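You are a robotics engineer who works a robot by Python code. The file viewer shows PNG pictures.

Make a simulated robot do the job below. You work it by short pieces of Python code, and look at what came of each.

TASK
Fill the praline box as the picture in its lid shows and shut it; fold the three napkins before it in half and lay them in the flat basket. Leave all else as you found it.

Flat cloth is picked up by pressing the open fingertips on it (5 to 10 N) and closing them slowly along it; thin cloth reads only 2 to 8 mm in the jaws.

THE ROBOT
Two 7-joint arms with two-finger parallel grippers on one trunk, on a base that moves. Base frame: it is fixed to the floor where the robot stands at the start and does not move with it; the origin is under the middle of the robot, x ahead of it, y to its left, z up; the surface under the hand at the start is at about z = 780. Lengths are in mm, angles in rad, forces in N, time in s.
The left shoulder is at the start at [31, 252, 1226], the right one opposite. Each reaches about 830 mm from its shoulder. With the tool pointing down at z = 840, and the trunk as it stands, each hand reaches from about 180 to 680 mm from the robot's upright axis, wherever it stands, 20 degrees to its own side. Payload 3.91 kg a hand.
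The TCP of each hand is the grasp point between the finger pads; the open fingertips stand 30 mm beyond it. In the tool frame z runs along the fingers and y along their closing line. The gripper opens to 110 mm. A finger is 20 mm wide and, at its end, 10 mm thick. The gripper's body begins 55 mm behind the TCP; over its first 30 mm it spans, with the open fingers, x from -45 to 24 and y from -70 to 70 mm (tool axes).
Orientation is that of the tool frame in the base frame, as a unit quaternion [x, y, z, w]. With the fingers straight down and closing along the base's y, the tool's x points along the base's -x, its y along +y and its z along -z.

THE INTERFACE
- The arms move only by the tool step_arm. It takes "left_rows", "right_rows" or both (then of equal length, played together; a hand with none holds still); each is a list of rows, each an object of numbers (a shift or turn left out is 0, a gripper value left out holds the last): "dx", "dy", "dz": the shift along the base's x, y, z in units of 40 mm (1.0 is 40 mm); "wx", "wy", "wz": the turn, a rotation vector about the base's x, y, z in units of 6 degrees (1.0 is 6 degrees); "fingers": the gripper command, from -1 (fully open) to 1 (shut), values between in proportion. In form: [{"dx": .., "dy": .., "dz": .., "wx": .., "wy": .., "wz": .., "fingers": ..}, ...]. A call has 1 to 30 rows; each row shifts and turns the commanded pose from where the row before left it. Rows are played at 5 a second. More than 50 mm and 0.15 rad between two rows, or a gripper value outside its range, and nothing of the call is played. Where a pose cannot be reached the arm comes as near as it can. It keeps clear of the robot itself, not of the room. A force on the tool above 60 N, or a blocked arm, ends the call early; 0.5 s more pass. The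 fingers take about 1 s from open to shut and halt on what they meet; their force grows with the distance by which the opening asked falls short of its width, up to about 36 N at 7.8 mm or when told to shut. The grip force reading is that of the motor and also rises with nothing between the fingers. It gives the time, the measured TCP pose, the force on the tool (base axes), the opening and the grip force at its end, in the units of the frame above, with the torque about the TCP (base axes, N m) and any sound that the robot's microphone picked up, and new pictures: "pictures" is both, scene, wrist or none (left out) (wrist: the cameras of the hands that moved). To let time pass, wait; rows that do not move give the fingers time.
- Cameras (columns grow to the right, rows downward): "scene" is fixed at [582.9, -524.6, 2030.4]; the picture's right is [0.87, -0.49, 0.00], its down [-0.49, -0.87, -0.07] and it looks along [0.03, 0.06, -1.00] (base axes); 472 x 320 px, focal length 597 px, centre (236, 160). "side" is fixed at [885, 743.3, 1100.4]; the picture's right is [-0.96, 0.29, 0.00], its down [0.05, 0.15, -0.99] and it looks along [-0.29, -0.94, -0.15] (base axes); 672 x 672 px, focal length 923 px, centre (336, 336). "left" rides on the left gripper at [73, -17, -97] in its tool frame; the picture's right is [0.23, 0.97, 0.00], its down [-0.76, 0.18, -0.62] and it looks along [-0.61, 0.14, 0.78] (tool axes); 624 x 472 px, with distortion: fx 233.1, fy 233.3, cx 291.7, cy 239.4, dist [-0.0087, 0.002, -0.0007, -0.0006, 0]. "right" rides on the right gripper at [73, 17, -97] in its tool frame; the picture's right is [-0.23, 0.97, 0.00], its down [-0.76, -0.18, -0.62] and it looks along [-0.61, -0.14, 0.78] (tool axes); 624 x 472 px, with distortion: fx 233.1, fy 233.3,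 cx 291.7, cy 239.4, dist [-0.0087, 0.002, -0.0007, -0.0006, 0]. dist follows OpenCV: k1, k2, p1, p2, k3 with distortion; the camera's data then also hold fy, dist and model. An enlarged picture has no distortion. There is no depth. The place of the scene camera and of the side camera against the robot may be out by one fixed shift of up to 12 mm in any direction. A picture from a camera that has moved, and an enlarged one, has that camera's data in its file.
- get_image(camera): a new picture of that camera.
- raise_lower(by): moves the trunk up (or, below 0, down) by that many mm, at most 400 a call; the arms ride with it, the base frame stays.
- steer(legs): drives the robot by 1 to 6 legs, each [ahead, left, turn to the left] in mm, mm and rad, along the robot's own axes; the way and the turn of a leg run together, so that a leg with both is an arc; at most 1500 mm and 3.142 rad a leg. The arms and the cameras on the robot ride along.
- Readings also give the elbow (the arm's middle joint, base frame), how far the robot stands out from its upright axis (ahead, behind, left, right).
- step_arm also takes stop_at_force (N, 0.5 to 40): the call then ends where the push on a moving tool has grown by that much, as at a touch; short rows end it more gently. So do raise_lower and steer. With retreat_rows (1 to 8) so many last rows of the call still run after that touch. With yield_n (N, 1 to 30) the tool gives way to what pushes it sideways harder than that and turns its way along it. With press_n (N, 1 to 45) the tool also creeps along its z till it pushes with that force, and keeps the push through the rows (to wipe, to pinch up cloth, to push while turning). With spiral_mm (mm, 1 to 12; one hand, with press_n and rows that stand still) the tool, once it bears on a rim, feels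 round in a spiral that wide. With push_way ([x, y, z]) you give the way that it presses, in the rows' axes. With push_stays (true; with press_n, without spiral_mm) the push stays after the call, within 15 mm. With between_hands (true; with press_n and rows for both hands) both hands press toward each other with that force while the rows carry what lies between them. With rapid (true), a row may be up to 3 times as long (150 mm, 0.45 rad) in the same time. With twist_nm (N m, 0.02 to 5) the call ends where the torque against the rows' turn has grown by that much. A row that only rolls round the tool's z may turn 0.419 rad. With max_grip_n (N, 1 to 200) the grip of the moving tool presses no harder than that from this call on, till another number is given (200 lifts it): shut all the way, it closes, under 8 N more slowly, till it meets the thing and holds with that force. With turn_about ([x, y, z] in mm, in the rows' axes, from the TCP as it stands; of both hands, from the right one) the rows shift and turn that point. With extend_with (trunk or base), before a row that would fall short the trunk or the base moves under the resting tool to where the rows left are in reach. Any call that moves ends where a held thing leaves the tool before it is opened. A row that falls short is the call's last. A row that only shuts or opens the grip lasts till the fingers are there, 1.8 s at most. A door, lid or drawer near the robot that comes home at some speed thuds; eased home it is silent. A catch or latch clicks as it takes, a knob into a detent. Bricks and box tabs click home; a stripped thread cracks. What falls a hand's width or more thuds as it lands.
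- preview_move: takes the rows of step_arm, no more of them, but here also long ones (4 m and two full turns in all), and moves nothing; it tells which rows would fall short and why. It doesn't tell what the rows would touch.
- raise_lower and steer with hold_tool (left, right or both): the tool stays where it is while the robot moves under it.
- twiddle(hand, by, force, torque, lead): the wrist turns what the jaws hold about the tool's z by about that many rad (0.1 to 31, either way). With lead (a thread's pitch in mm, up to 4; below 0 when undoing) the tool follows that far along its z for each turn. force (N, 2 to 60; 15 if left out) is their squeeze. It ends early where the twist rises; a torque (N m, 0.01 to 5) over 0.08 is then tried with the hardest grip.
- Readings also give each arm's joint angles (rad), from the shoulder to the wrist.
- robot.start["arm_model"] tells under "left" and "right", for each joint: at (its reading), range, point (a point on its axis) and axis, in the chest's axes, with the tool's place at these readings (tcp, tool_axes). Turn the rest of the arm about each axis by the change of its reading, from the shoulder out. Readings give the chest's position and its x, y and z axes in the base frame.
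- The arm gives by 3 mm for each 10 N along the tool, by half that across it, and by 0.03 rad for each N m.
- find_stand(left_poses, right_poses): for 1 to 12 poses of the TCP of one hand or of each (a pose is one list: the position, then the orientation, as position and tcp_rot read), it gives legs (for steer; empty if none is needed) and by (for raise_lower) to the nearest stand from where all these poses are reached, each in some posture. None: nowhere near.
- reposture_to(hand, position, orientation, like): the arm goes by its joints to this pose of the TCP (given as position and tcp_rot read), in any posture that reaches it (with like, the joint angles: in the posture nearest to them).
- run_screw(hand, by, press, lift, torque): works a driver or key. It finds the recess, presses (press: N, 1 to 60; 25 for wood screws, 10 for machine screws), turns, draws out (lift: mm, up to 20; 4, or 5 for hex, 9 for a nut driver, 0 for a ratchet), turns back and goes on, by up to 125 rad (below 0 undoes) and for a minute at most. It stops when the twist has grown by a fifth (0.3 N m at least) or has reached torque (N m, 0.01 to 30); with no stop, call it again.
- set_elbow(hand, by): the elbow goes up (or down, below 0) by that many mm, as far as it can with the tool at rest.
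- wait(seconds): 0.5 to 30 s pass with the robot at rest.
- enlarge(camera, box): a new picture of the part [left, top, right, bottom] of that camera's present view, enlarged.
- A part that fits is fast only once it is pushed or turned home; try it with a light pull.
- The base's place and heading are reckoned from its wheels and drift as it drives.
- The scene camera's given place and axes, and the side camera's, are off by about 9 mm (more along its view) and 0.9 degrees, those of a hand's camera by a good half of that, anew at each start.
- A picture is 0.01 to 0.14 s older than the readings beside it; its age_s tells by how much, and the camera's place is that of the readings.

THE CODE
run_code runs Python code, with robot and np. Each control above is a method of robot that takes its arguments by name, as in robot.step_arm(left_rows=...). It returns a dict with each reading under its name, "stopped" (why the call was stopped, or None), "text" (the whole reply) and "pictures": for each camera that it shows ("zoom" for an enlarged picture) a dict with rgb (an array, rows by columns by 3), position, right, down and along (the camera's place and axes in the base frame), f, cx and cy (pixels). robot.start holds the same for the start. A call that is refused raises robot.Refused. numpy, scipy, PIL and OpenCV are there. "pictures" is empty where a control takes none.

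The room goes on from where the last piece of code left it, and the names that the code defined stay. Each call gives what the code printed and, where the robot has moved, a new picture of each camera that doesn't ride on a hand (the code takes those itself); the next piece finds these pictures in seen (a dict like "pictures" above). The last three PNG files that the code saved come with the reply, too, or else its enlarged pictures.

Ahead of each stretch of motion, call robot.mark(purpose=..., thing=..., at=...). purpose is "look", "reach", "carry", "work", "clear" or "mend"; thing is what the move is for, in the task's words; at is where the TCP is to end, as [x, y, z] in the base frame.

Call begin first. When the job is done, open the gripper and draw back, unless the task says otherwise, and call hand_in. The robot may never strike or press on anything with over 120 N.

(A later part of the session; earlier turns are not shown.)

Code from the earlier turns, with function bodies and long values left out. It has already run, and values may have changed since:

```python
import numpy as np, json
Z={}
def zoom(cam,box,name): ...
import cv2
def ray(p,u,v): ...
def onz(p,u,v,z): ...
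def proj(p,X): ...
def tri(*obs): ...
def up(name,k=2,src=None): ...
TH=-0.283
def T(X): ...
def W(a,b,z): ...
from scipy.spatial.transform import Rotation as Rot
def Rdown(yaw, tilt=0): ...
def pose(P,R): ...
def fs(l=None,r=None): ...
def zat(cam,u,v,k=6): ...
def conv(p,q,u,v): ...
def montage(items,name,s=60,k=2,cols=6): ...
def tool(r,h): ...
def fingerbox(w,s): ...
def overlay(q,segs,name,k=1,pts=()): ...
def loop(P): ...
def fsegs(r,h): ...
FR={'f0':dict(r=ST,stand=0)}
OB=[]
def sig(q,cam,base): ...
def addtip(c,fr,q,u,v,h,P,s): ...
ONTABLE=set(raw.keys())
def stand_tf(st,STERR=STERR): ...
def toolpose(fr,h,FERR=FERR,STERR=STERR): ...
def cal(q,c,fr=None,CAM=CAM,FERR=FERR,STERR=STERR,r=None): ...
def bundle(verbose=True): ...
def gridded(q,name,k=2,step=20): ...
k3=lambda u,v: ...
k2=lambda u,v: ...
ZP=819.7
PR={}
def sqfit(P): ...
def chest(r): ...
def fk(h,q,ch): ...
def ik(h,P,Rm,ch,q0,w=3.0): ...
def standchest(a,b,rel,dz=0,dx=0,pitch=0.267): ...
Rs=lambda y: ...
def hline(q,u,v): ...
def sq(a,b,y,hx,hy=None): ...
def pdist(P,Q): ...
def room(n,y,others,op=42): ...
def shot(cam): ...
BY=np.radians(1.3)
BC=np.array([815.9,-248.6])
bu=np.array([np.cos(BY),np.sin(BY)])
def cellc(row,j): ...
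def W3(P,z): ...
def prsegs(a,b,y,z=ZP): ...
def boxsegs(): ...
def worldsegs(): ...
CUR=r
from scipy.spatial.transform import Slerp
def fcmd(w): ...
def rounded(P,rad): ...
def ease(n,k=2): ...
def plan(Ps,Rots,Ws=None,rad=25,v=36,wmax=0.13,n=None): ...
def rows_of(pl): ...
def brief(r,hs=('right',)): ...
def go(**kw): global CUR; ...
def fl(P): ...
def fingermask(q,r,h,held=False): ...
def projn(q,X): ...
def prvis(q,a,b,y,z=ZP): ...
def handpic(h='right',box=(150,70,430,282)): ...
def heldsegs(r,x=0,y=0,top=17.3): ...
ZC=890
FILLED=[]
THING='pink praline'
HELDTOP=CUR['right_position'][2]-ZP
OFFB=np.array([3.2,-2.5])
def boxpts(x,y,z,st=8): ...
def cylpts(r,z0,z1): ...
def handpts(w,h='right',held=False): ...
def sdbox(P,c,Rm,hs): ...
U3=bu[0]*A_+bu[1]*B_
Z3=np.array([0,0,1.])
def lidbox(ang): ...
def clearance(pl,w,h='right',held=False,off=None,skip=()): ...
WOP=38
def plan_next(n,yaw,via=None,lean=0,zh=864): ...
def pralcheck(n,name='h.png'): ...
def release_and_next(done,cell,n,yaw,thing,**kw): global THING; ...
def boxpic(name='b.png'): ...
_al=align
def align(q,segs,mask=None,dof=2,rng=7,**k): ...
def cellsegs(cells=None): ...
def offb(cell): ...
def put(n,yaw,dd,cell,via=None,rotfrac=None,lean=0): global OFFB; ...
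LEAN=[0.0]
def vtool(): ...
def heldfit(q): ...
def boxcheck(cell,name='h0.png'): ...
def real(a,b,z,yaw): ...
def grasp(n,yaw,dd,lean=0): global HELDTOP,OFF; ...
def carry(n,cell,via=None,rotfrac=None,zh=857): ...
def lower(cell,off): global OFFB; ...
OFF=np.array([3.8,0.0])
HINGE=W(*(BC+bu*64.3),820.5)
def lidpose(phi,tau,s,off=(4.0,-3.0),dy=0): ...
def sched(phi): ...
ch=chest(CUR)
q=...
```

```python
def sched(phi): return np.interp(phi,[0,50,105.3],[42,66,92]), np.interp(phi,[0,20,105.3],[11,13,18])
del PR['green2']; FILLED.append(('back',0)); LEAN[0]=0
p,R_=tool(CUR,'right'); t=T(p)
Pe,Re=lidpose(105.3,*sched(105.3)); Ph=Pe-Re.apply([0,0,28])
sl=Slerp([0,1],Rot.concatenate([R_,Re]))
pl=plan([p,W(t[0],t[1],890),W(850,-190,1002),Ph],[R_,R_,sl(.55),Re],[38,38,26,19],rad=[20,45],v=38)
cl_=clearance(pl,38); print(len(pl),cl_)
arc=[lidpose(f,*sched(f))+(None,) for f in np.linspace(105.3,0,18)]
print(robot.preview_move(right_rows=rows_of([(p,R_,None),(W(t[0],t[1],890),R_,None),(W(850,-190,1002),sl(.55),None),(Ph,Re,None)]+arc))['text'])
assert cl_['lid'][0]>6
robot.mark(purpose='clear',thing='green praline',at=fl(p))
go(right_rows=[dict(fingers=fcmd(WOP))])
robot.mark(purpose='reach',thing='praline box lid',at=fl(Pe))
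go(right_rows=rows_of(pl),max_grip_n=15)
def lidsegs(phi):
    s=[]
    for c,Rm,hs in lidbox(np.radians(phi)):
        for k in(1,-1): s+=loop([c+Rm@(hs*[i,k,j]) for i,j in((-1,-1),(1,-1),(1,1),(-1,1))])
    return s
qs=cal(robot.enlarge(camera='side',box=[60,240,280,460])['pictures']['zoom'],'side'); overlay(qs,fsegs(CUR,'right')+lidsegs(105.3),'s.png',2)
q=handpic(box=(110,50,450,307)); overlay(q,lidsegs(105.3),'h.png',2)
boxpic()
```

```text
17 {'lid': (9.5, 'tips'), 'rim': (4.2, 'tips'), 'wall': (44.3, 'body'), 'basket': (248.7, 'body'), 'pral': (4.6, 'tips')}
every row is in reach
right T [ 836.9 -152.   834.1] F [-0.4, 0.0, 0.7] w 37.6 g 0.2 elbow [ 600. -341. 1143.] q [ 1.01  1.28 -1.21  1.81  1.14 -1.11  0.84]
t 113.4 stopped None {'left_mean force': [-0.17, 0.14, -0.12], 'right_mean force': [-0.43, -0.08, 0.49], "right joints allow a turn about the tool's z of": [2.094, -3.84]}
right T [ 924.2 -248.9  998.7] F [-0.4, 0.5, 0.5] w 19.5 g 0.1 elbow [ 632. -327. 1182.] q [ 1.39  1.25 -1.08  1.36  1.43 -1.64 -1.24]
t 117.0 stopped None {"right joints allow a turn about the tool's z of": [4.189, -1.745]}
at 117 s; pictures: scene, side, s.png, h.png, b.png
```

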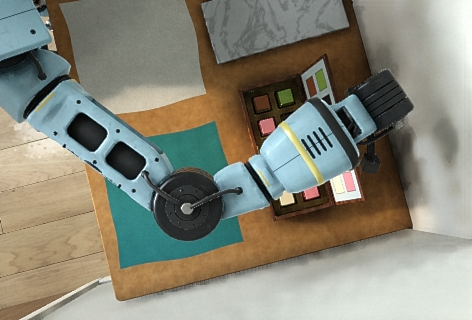

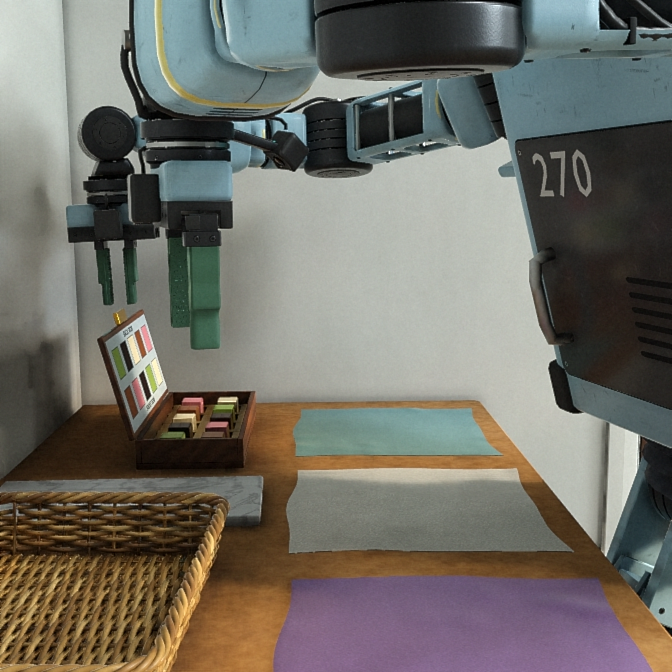

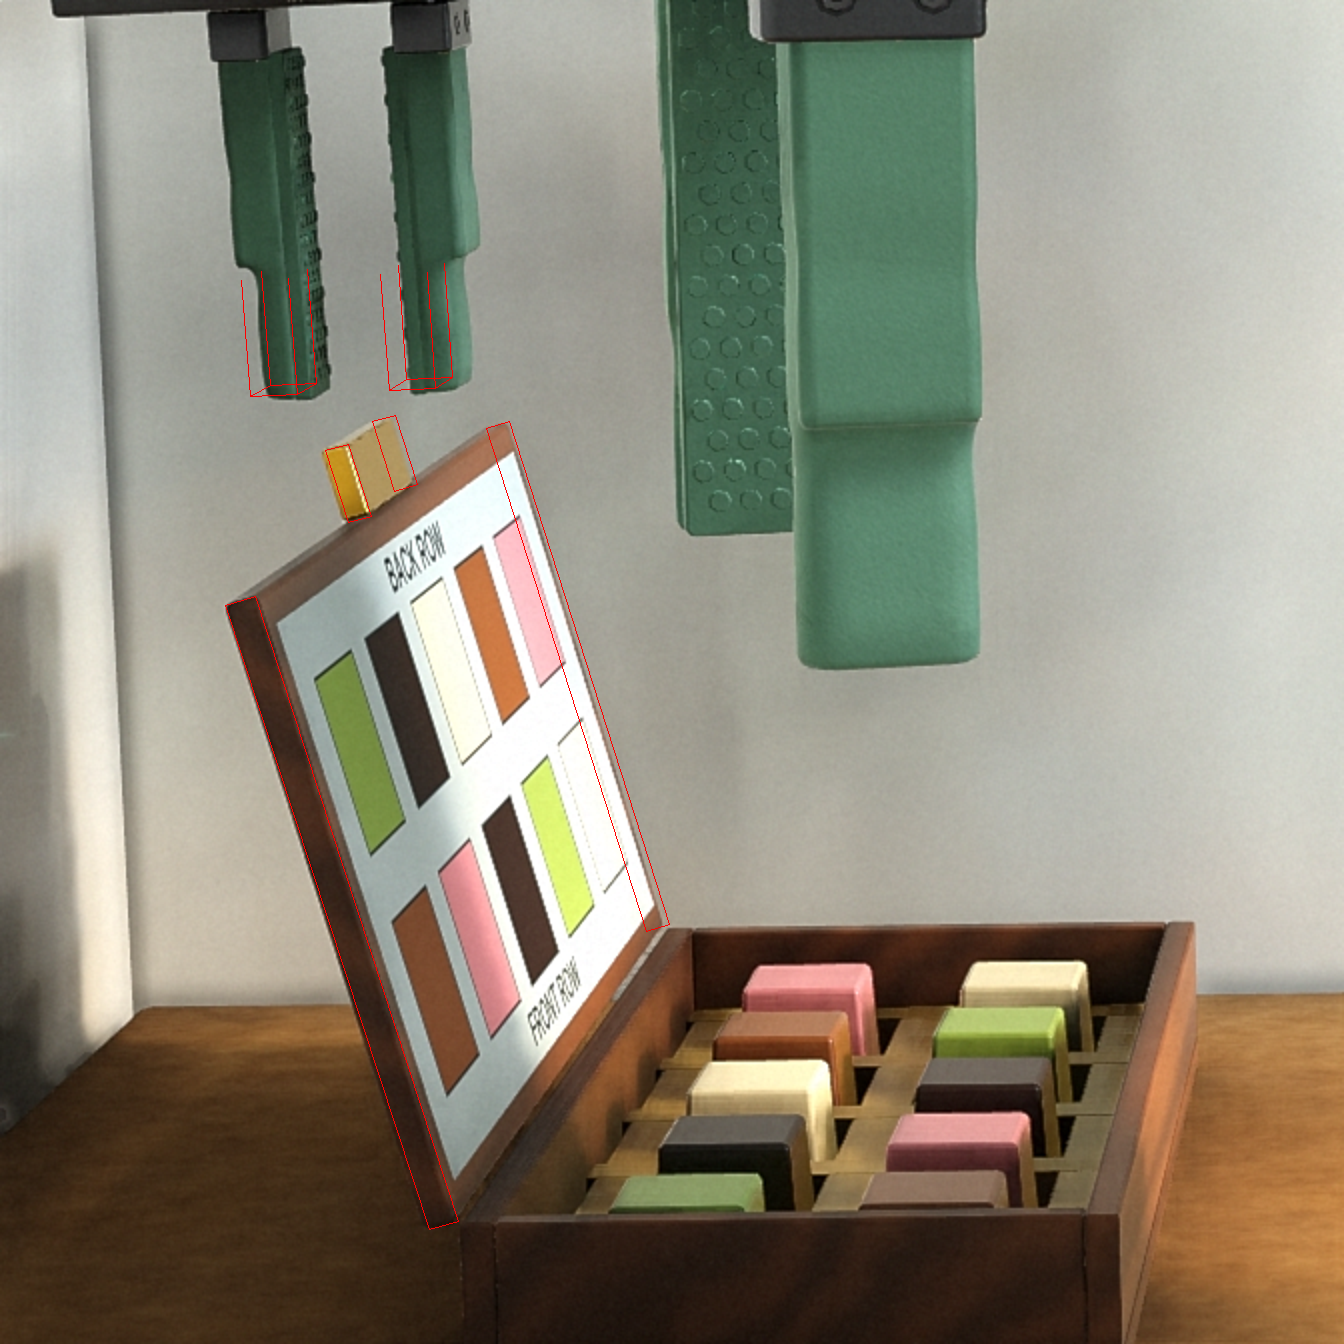

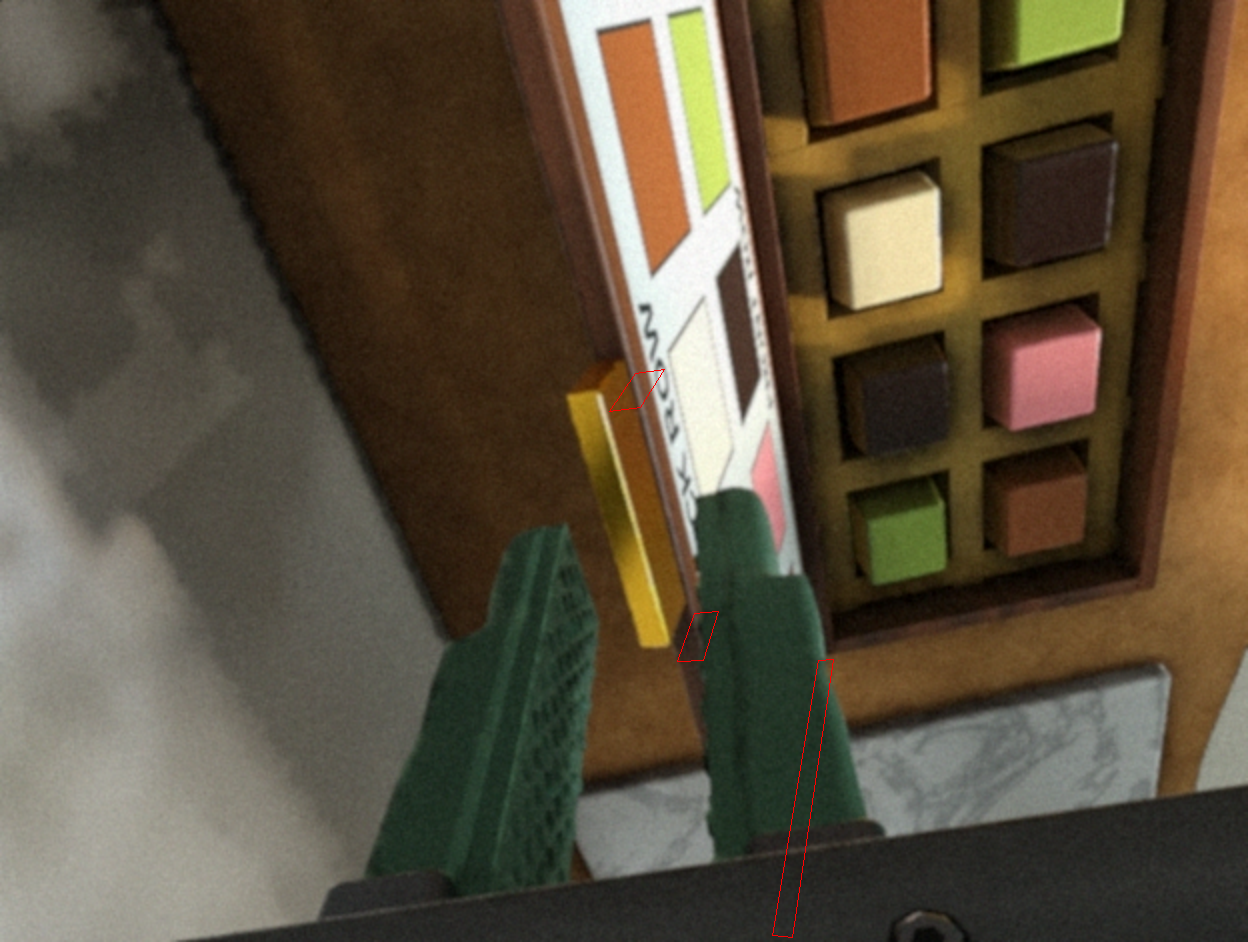

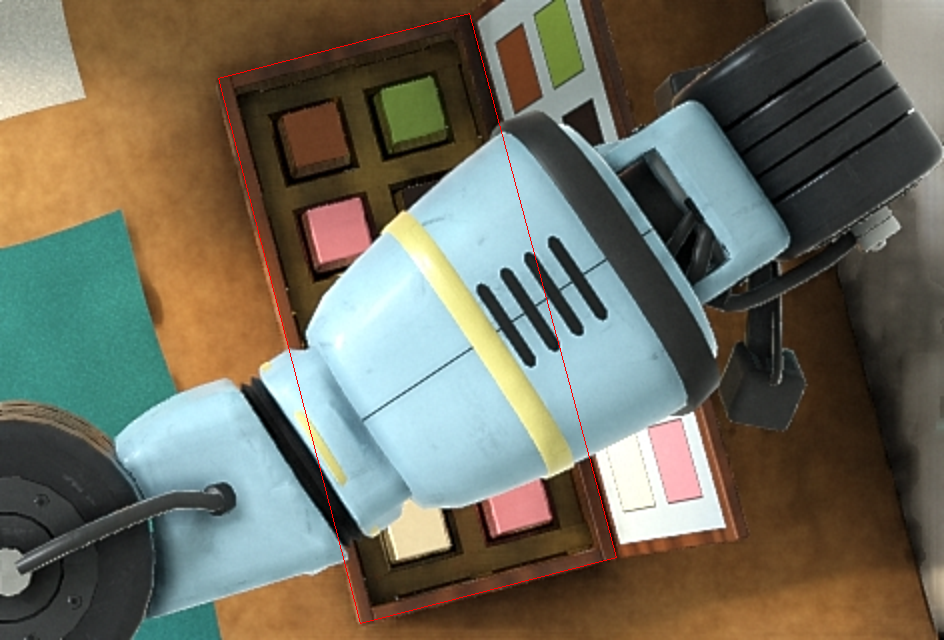

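```python
p,R_=tool(CUR,'right'); O=(4.8,-3.0)
P1,R1_=lidpose(105.3,*sched(105.3),off=O)
pl=[(p,R_,None)]+[(p+(P1-p)*s,R1_,None) for s in(.18,.36,.54,.72,.88,1.0)]+[lidpose(f,*sched(f),off=O)+(None,) for f in np.linspace(105.3,80,14)[1:]]
robot.mark(purpose='work',thing='praline box lid',at=fl(lidpose(0,*sched(0),off=O)[0]))
go(right_rows=rows_of(pl),stop_at_force=3.0)
qs=cal(robot.enlarge(camera='side',box=[80,260,300,480])['pictures']['zoom'],'side'); overlay(qs,lidsegs(80)+loop(W3(sq(*BC,BY,64,138),820)),'s.png',2)
```

```text
right T [ 861.3 -250.1  976.7] F [-0.2, -0.3, 0.3] w 19.8 g 0.3 elbow [ 554. -376. 1216.] q [ 1.2   1.55 -1.1   1.8   1.43 -1.26 -1.04]
t 121.2 stopped None {"right joints allow a turn about the tool's z of": [4.014, -1.92]}
at 121 s; pictures: scene, side, s.png
```

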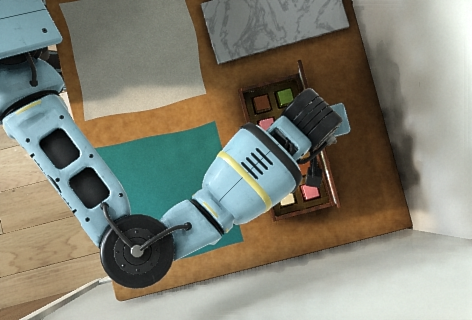

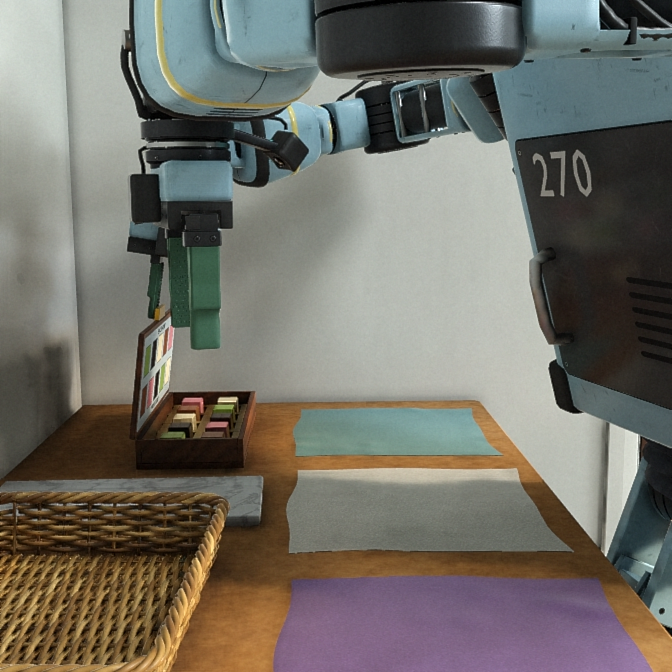

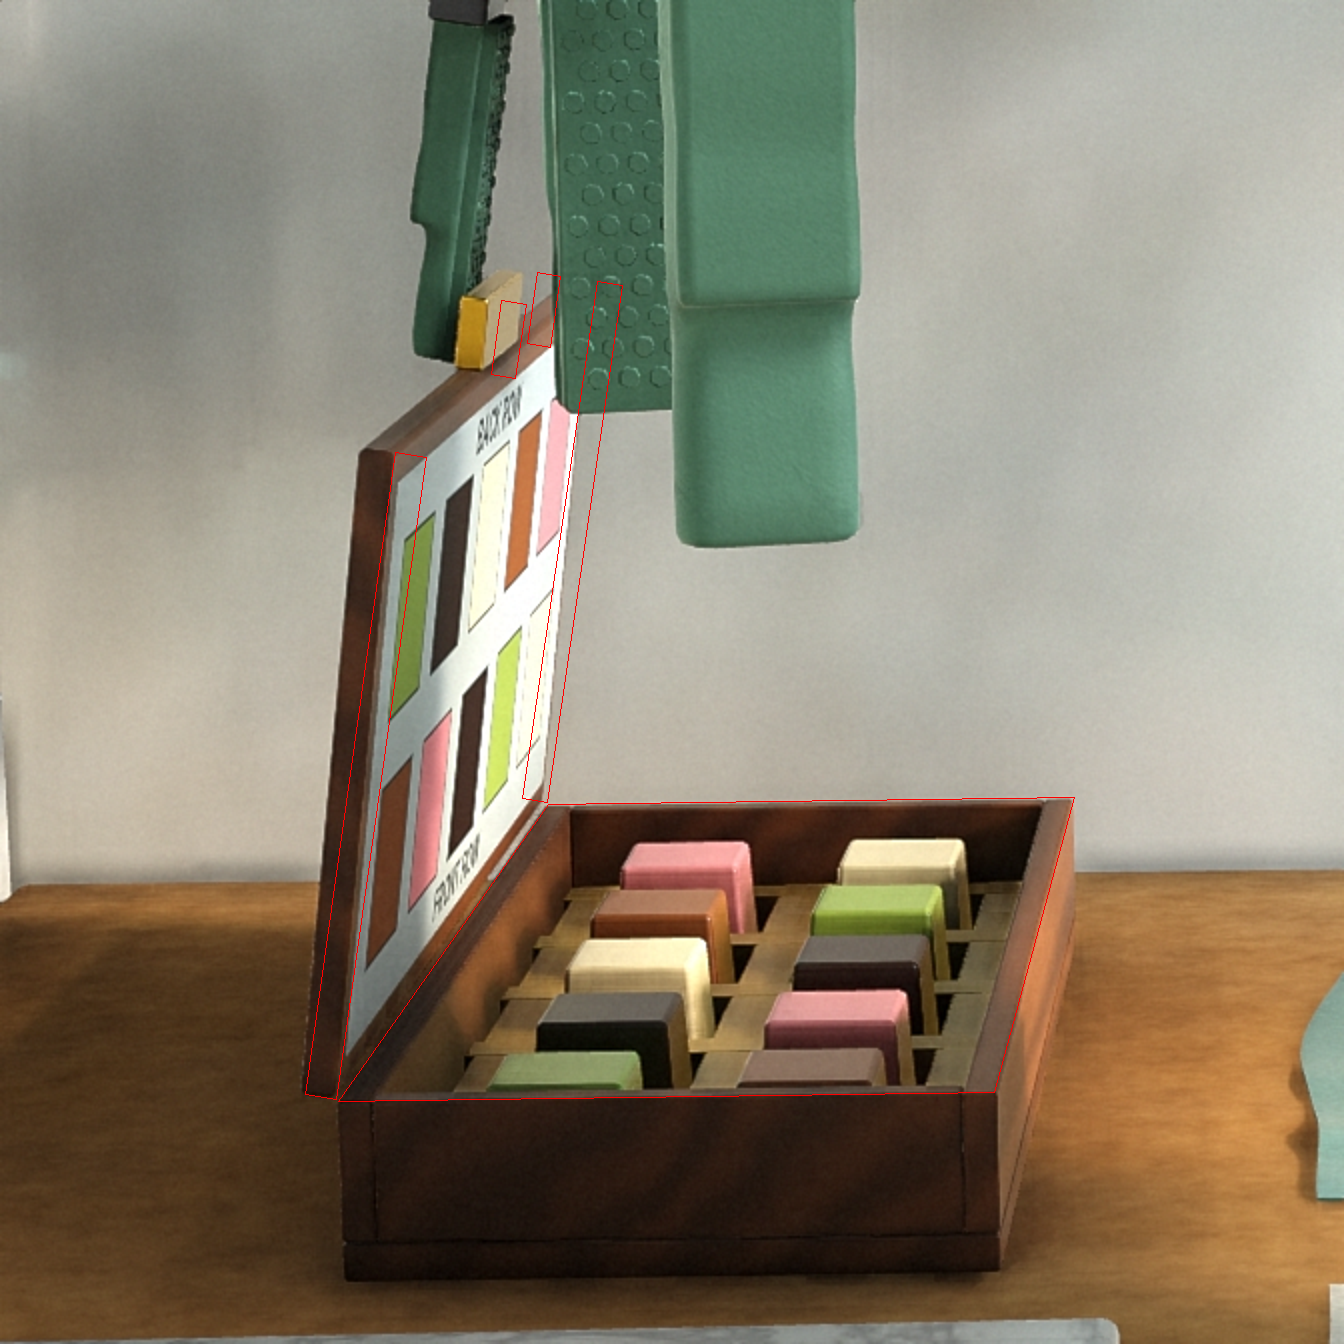

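```python
p,R_=tool(CUR,'right')
fs_=[78,74,68.5,62.5,56.5,50.5,44.5,38.5,32.5,27,22,17.5,13.5,10,7.5,5.5,4]
pl=[(p,R_,None)]+[lidpose(f,*sched(f),off=(4.8-1.3*(80-f)/80,-3))+(None,) for f in fs_]
rows=rows_of(pl); pv=robot.preview_move(right_rows=rows)['text']; assert 'every row' in pv,pv
go(right_rows=rows)
qs=cal(robot.enlarge(camera='side',box=[130,330,330,530])['pictures']['zoom'],'side'); overlay(qs,fsegs(CUR,'right'),'s.png',2)
q=handpic(box=(170,90,410,271)); overlay(q,[],'h.png',2)
```

```text
right T [ 730.1 -254.2  850.3] F [-1.2, 0.2, -0.3] w 19.8 g 0.9 elbow [ 475. -398. 1230.] q [ 1.38  1.77 -2.18  2.17 -0.5  -0.66  0.53]
t 125.1 stopped None {"right joints allow a turn about the tool's z of": [2.793, -3.665]}
at 125 s; pictures: scene, side, s.png, h.png
```

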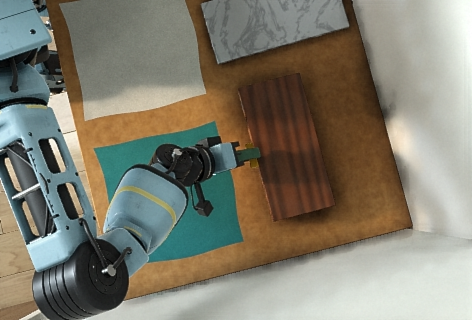

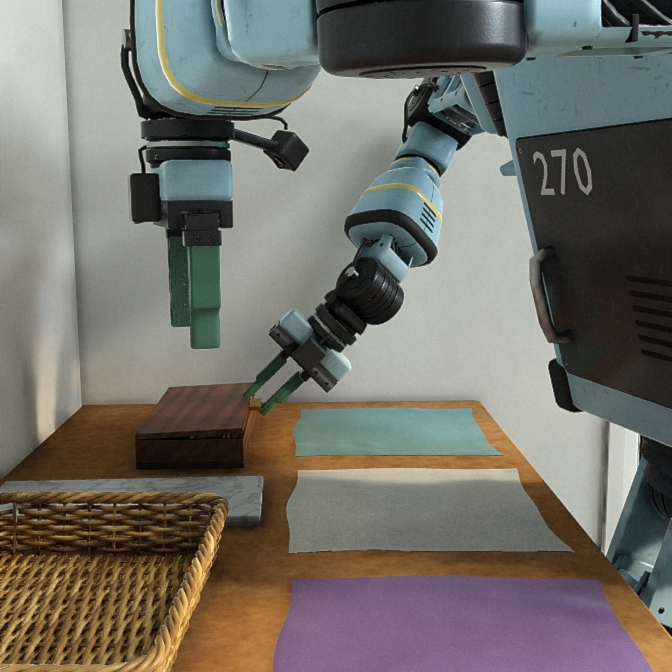

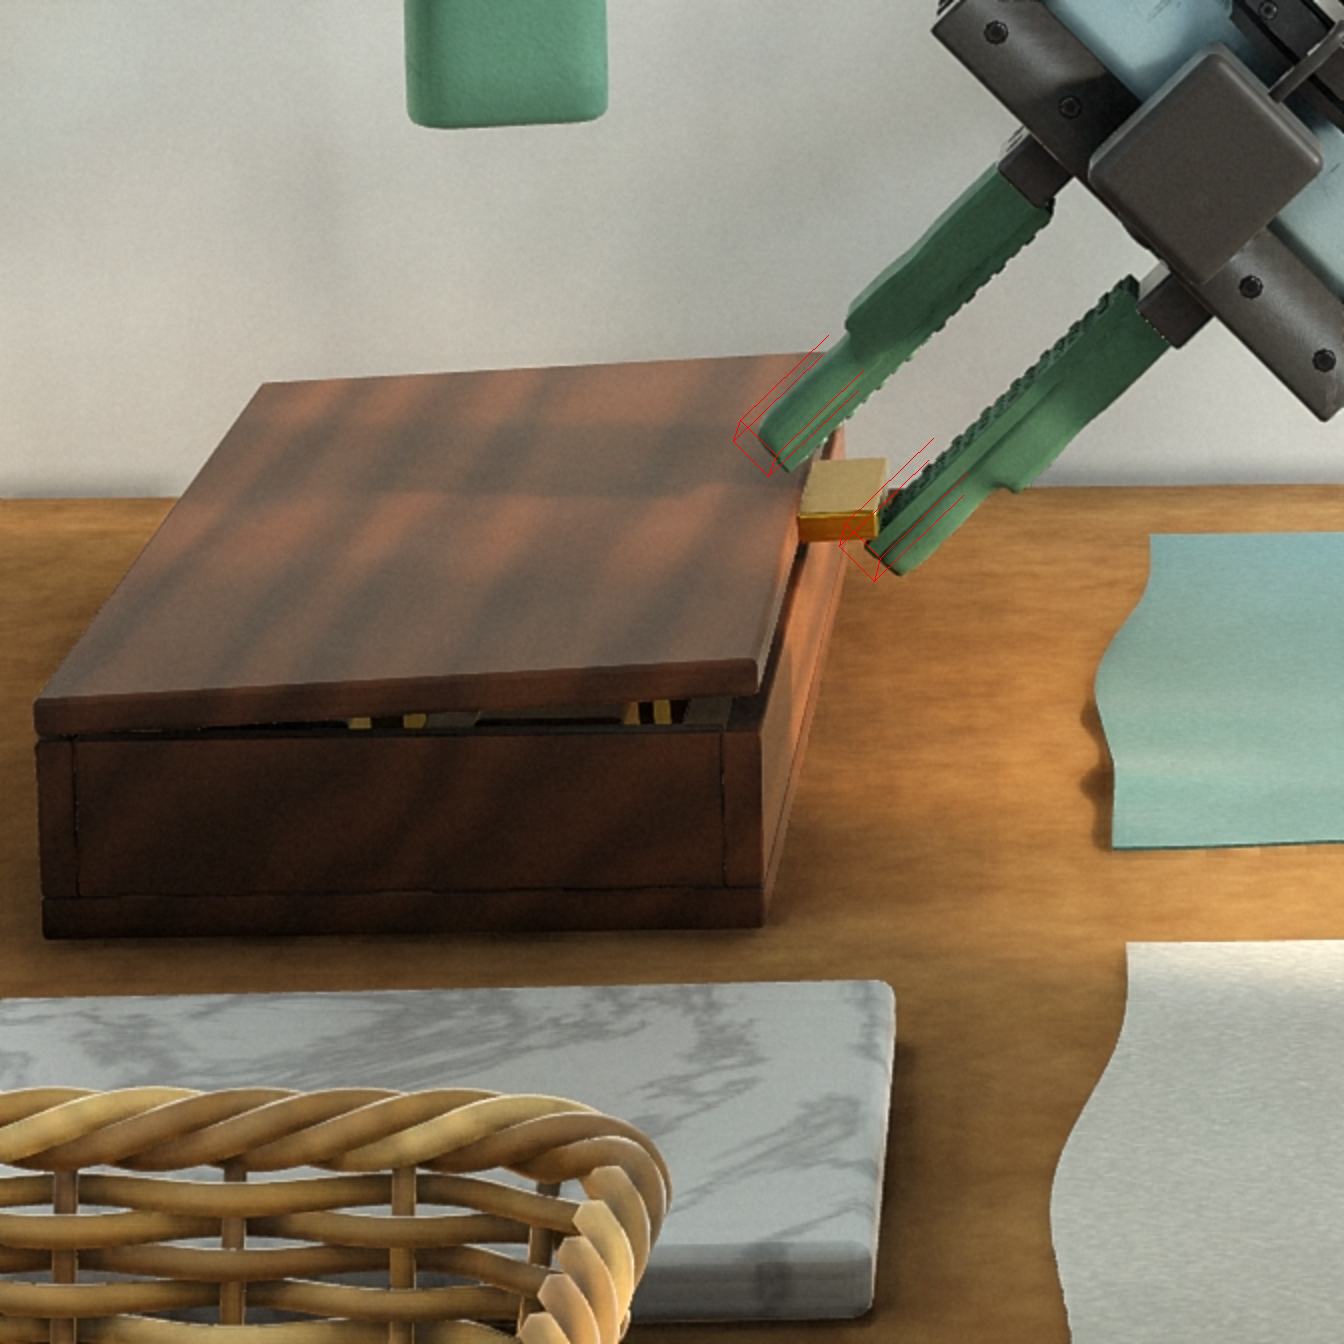

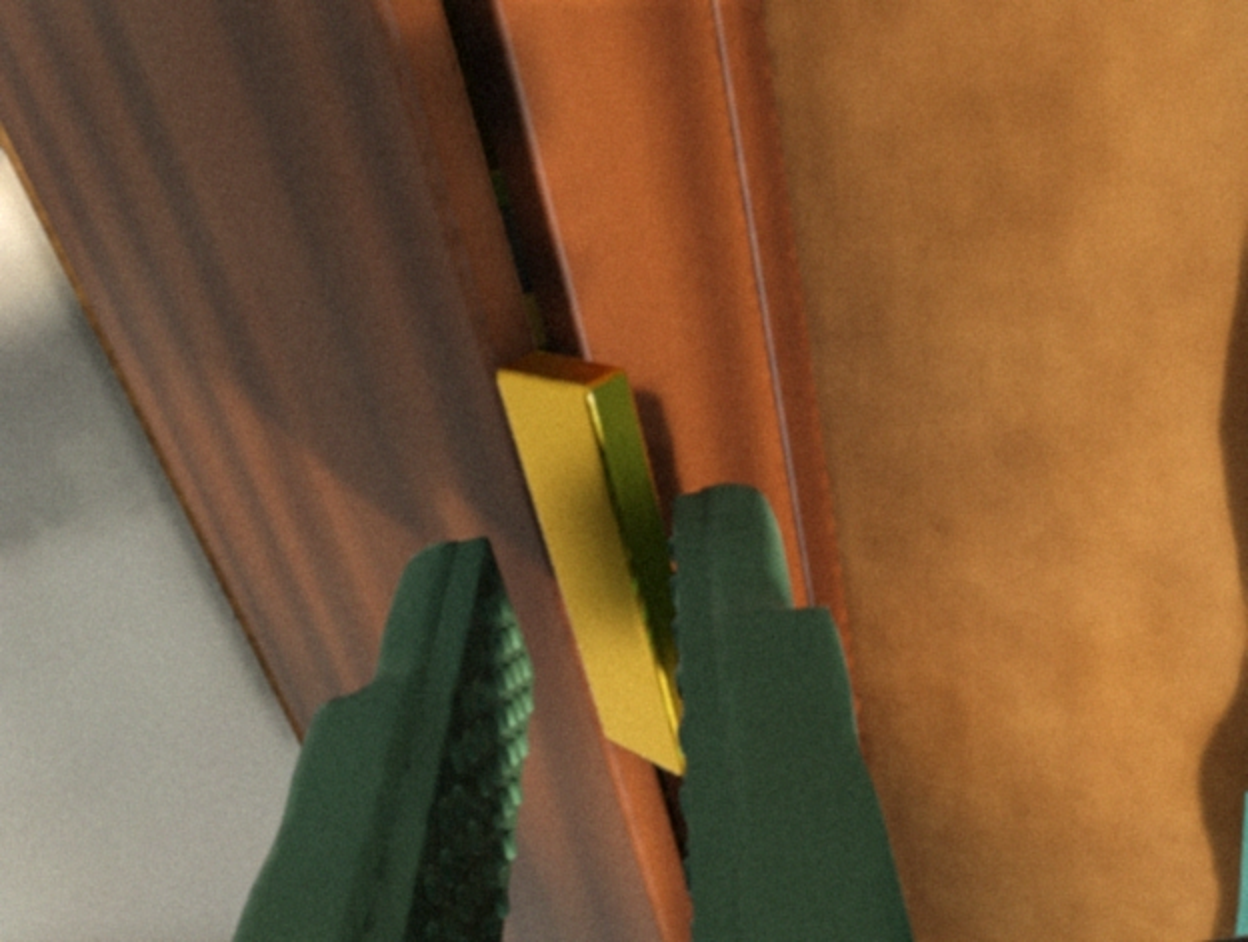

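```python
go(right_rows=[dict(dz=-2.0/40,dx=float(U3[0]*0.1/40),dy=float(U3[1]*0.1/40)) for _ in range(8)],stop_at_force=4.0)
print(CUR['text'])
qs=cal(robot.enlarge(camera='side',box=[130,330,330,530])['pictures']['zoom'],'side'); overlay(qs,[],'s.png',2)
q=handpic(box=(170,90,410,271)); overlay(q,[],'h.png',1)
Z['Lb']=robot.enlarge(camera='left',box=[150,50,450,310])['pictures']['zoom']; gridded(Z['Lb'],'Lb.png',2)
```

```text
right T [ 731.1 -254.   840.3] F [-0.4, -0.1, 1.2] w 19.8 g 0.1 elbow [ 489. -395. 1226.] q [ 1.3   1.73 -2.14  2.15 -0.55 -0.68  0.6 ]
t 127.0 stopped stopped in row 7 (right hand): the force on the tool changed by as much as was asked; the commanded pose now lies on the row's line, as far along as the tool got {"right joints allow a turn about the tool's z of": [2.618, -3.665], 'heard': 'thud', 'stopped in row 7 (right hand)': "the force on the tool changed by as much as was asked; the commanded pose now lies on the row's line, as far along as the tool got"}
time: 127.0
left_position: [794.4, 37.7, 1030.7]
left_tcp_rot: [-0.003, 1.0, -0.001, 0.003]
left_contact_force: [0.3, 0.3, -0.3]
left_moment: [-0.04, 0.03, 0.01]
left_gripper_width: 109.9
left_gripper_force: 0.1
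left_joint angles: [1.785, 0.147, -1.52, 1.595, 1.513, -1.613, 1.452]
left_elbow: [726.0, 339.0, 1208.9]
right_position: [631.1, -448.1, 840.3]
right_tcp_rot: [-0.558, 0.73, -0.312, 0.241]
right_contact_force: [-0.4, -0.1, 1.2]
right_moment: [0.01, 0.02, -0.03]
right_gripper_width: 19.8
right_gripper_force: 0.1
right_joint angles: [1.302, 1.733, -2.142, 2.149, -0.546, -0.682, 0.597]
right_elbow: [359.0, -516.1, 1226.1]
right joints allow a turn about the tool's z of: [2.618, -3.665]
trunk travel left (down, up): [-479.0, 35.0]
robot x, y, heading: [361.5, 70.8, -0.004]
stands out: [480.0, 280.0, 320.0, 650.0]
chest position: [373.0, 68.2, 1230.8]
chest axes: [[0.9642, -0.0009, -0.2651], [0.0009, 1.0, 0.0], [0.2651, -0.0002, 0.9642]]
heard: thud
stopped in row 7 (right hand): the force on the tool changed by as much as was asked; the commanded pose now lies on the row's line, as far along as the tool got
at 127 s; pictures: scene, side, s.png, h.png, Lb.png
```

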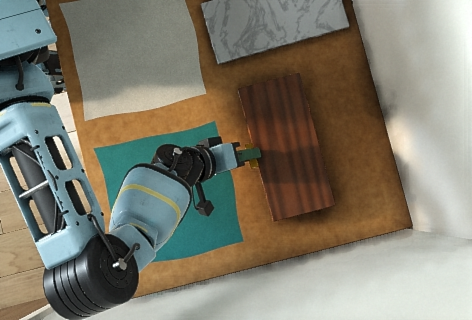

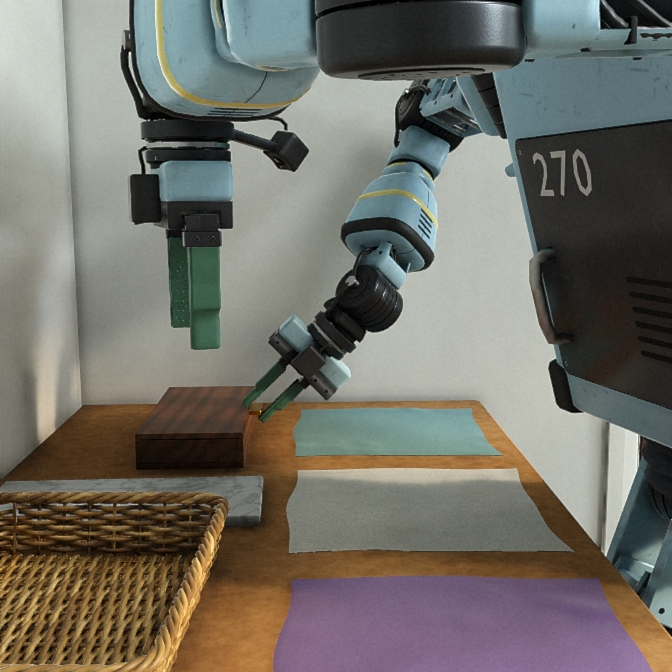

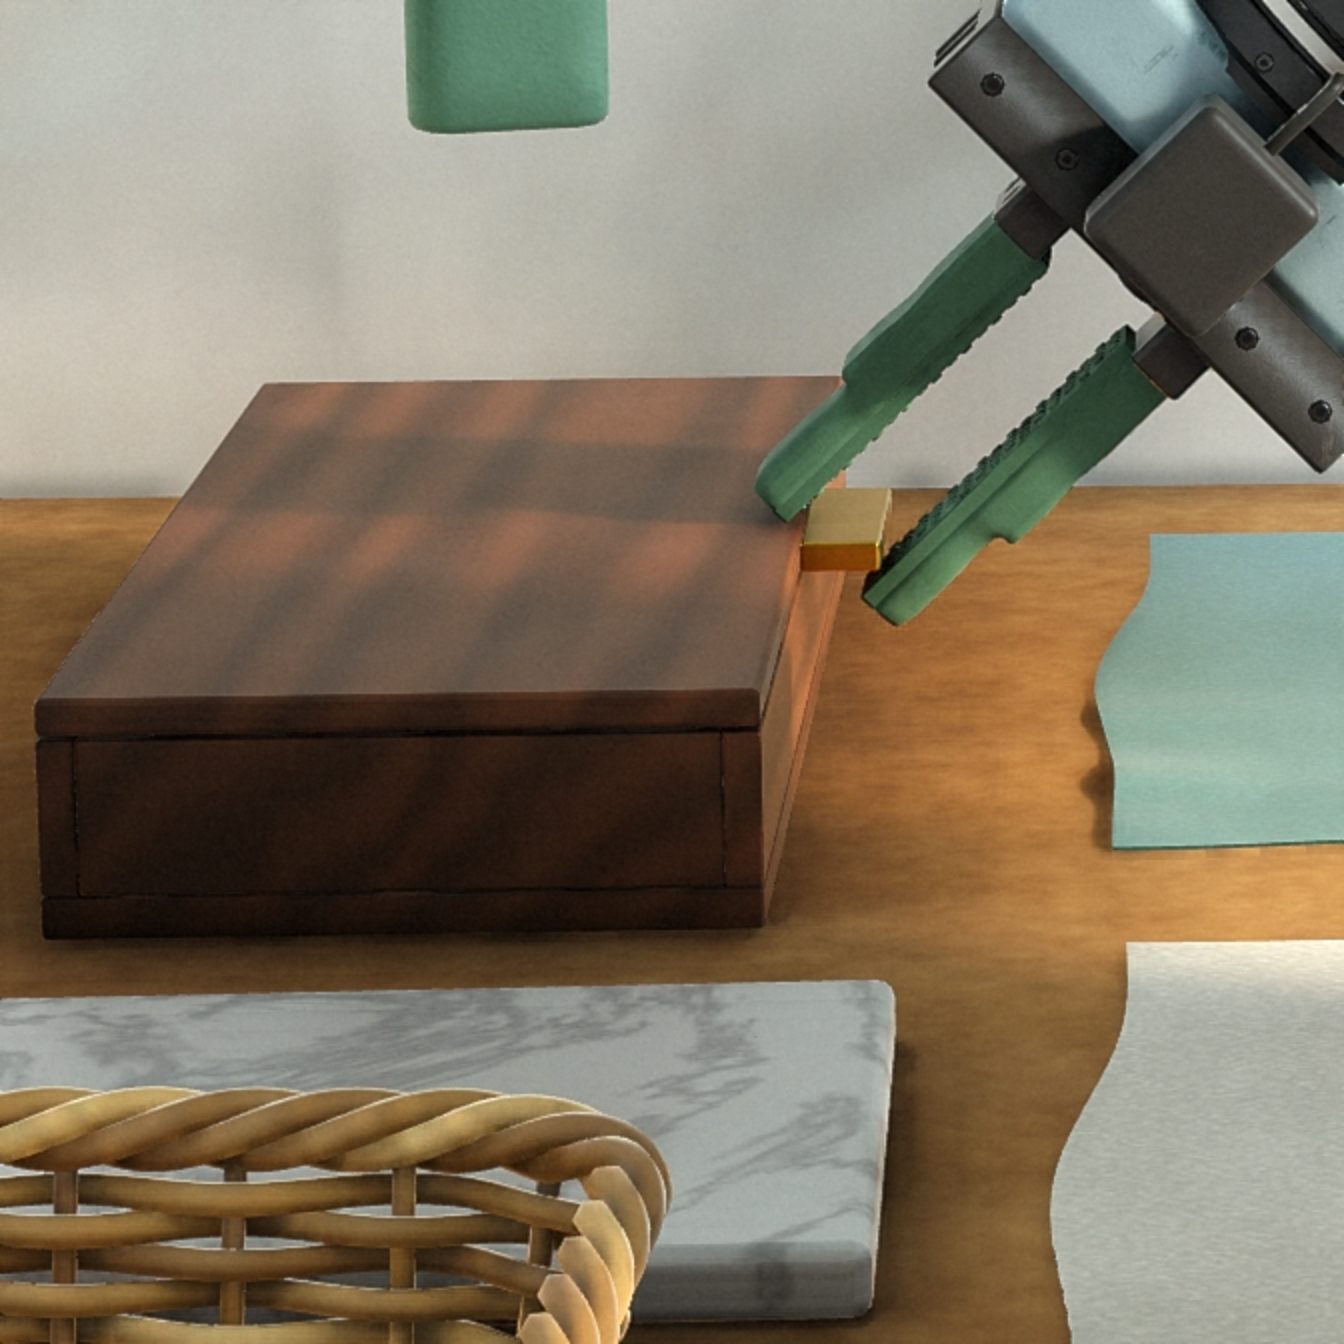

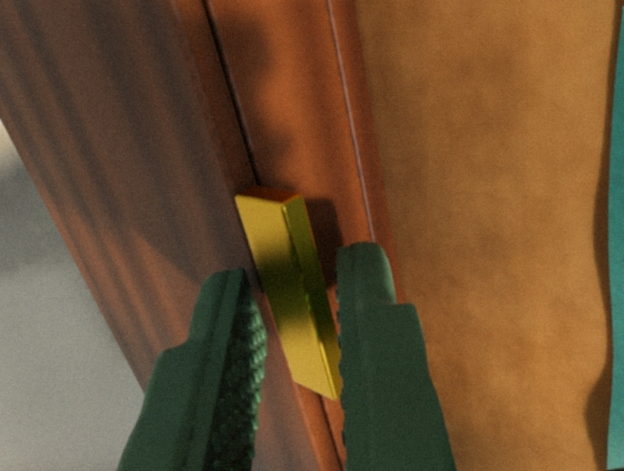

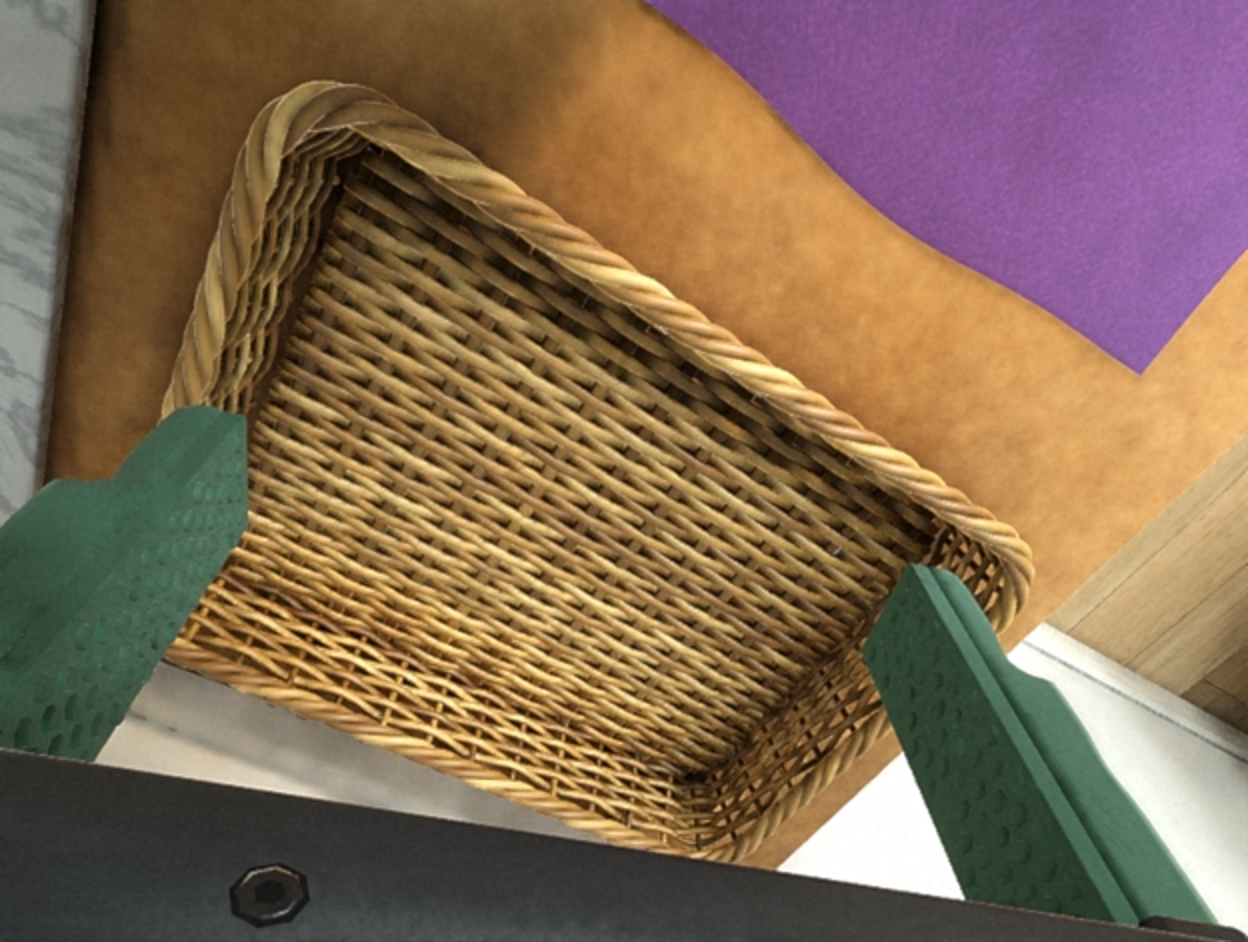

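```python
FR['f3']=dict(r=CUR,stand=1)
Pl={'scene':shot('scene'),'side':shot('side'),'left':shot('left')}
items=[]
def addcorner(n,c,fr,u,v,P=None,k=4):
    q=zat(c,u,v,6 if c=='scene' else k); uv=conv(P or Pl[c],q,u,v)
    ch_=cv2.GaussianBlur(cv2.cvtColor(q['rgb'],cv2.COLOR_RGB2LAB).astype(np.float32)[...,2],(0,0),1.0)
    pt=cv2.cornerSubPix(ch_,np.array([[uv]],np.float32),(12,12),(2,2),(3,40,0.01))[0,0]
    OB.append((c,fr,q,float(pt[0]),float(pt[1]),'pt',n,sig(q,c,0.35))); items.append((n+' '+c,q,pt))
addcorner('pFR','left','f3',290,38); addcorner('pFL','left','f3',444,153); addcorner('wFL','left','f3',238,6); ONTABLE.add('pFL')
montage(items,'m.png',s=40)
qL=robot.enlarge(camera='side',box=[140,220,280,360])['pictures']['zoom']; gridded(qL,'sl.png',2)
cLb=cal(Z['Lb'],'left','f3')
for z in (826,832): print('rim centre line',z,[T(onz(cLb,*k2(*p),z))[:2].round() for p in [(320,100),(250,190),(195,370),(450,170),(700,330),(1000,545),(985,640),(880,725),(730,850),(450,765),(190,660)]])
print('floor',[T(onz(cLb,*k2(*p),789))[:2].round() for p in [(365,150),(255,420),(935,540),(690,780),(215,575),(450,680)]])
print('purple FL',T(onz(cLb,*k2(1141,376),784)))
ck=cal(Z['z_bask'],'side')
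for z in (826,830,834): print('side rim',z,[T(onz(ck,u,v,z))[:2].round() for u,v in [(570,222),(300,220),(38,220),(500,420),(420,640),(0,668)]])
print('side floor',[T(onz(ck,u,v,789))[:2].round() for u,v in [(500,372),(38,372),(380,640)]])
```

```text
rim centre line 826 [array([749., 165.]), array([782., 154.]), array([847., 152.]), array([746., 205.]), array([747., 298.]), array([755., 451.]), array([792., 481.]), array([853., 476.]), array([964., 467.]), array([981., 309.]), array([979., 181.])]
rim centre line 832 [array([748., 166.]), array([781., 155.]), array([844., 153.]), array([745., 206.]), array([746., 297.]), array([754., 446.]), array([790., 476.]), array([850., 471.]), array([958., 462.]), array([975., 307.]), array([973., 182.])]
floor [array([762., 176.]), array([875., 169.]), array([776., 451.]), array([959., 442.]), array([958., 174.]), array([960., 294.])]
purple FL [680.91 472.83 784.  ]
side rim 826 [array([747., 125.]), array([847., 120.]), array([944., 117.]), array([747., 302.]), array([747., 431.]), array([843., 443.])]
side rim 830 [array([746., 136.]), array([844., 131.]), array([939., 129.]), array([745., 312.]), array([745., 439.]), array([840., 450.])]
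side rim 834 [array([744., 148.]), array([841., 143.]), array([935., 141.]), array([744., 321.]), array([744., 446.]), array([837., 457.])]
side floor [array([767., 175.]), array([928., 171.]), array([772., 361.])]
at 127 s; pictures: m.png, sl.png
```

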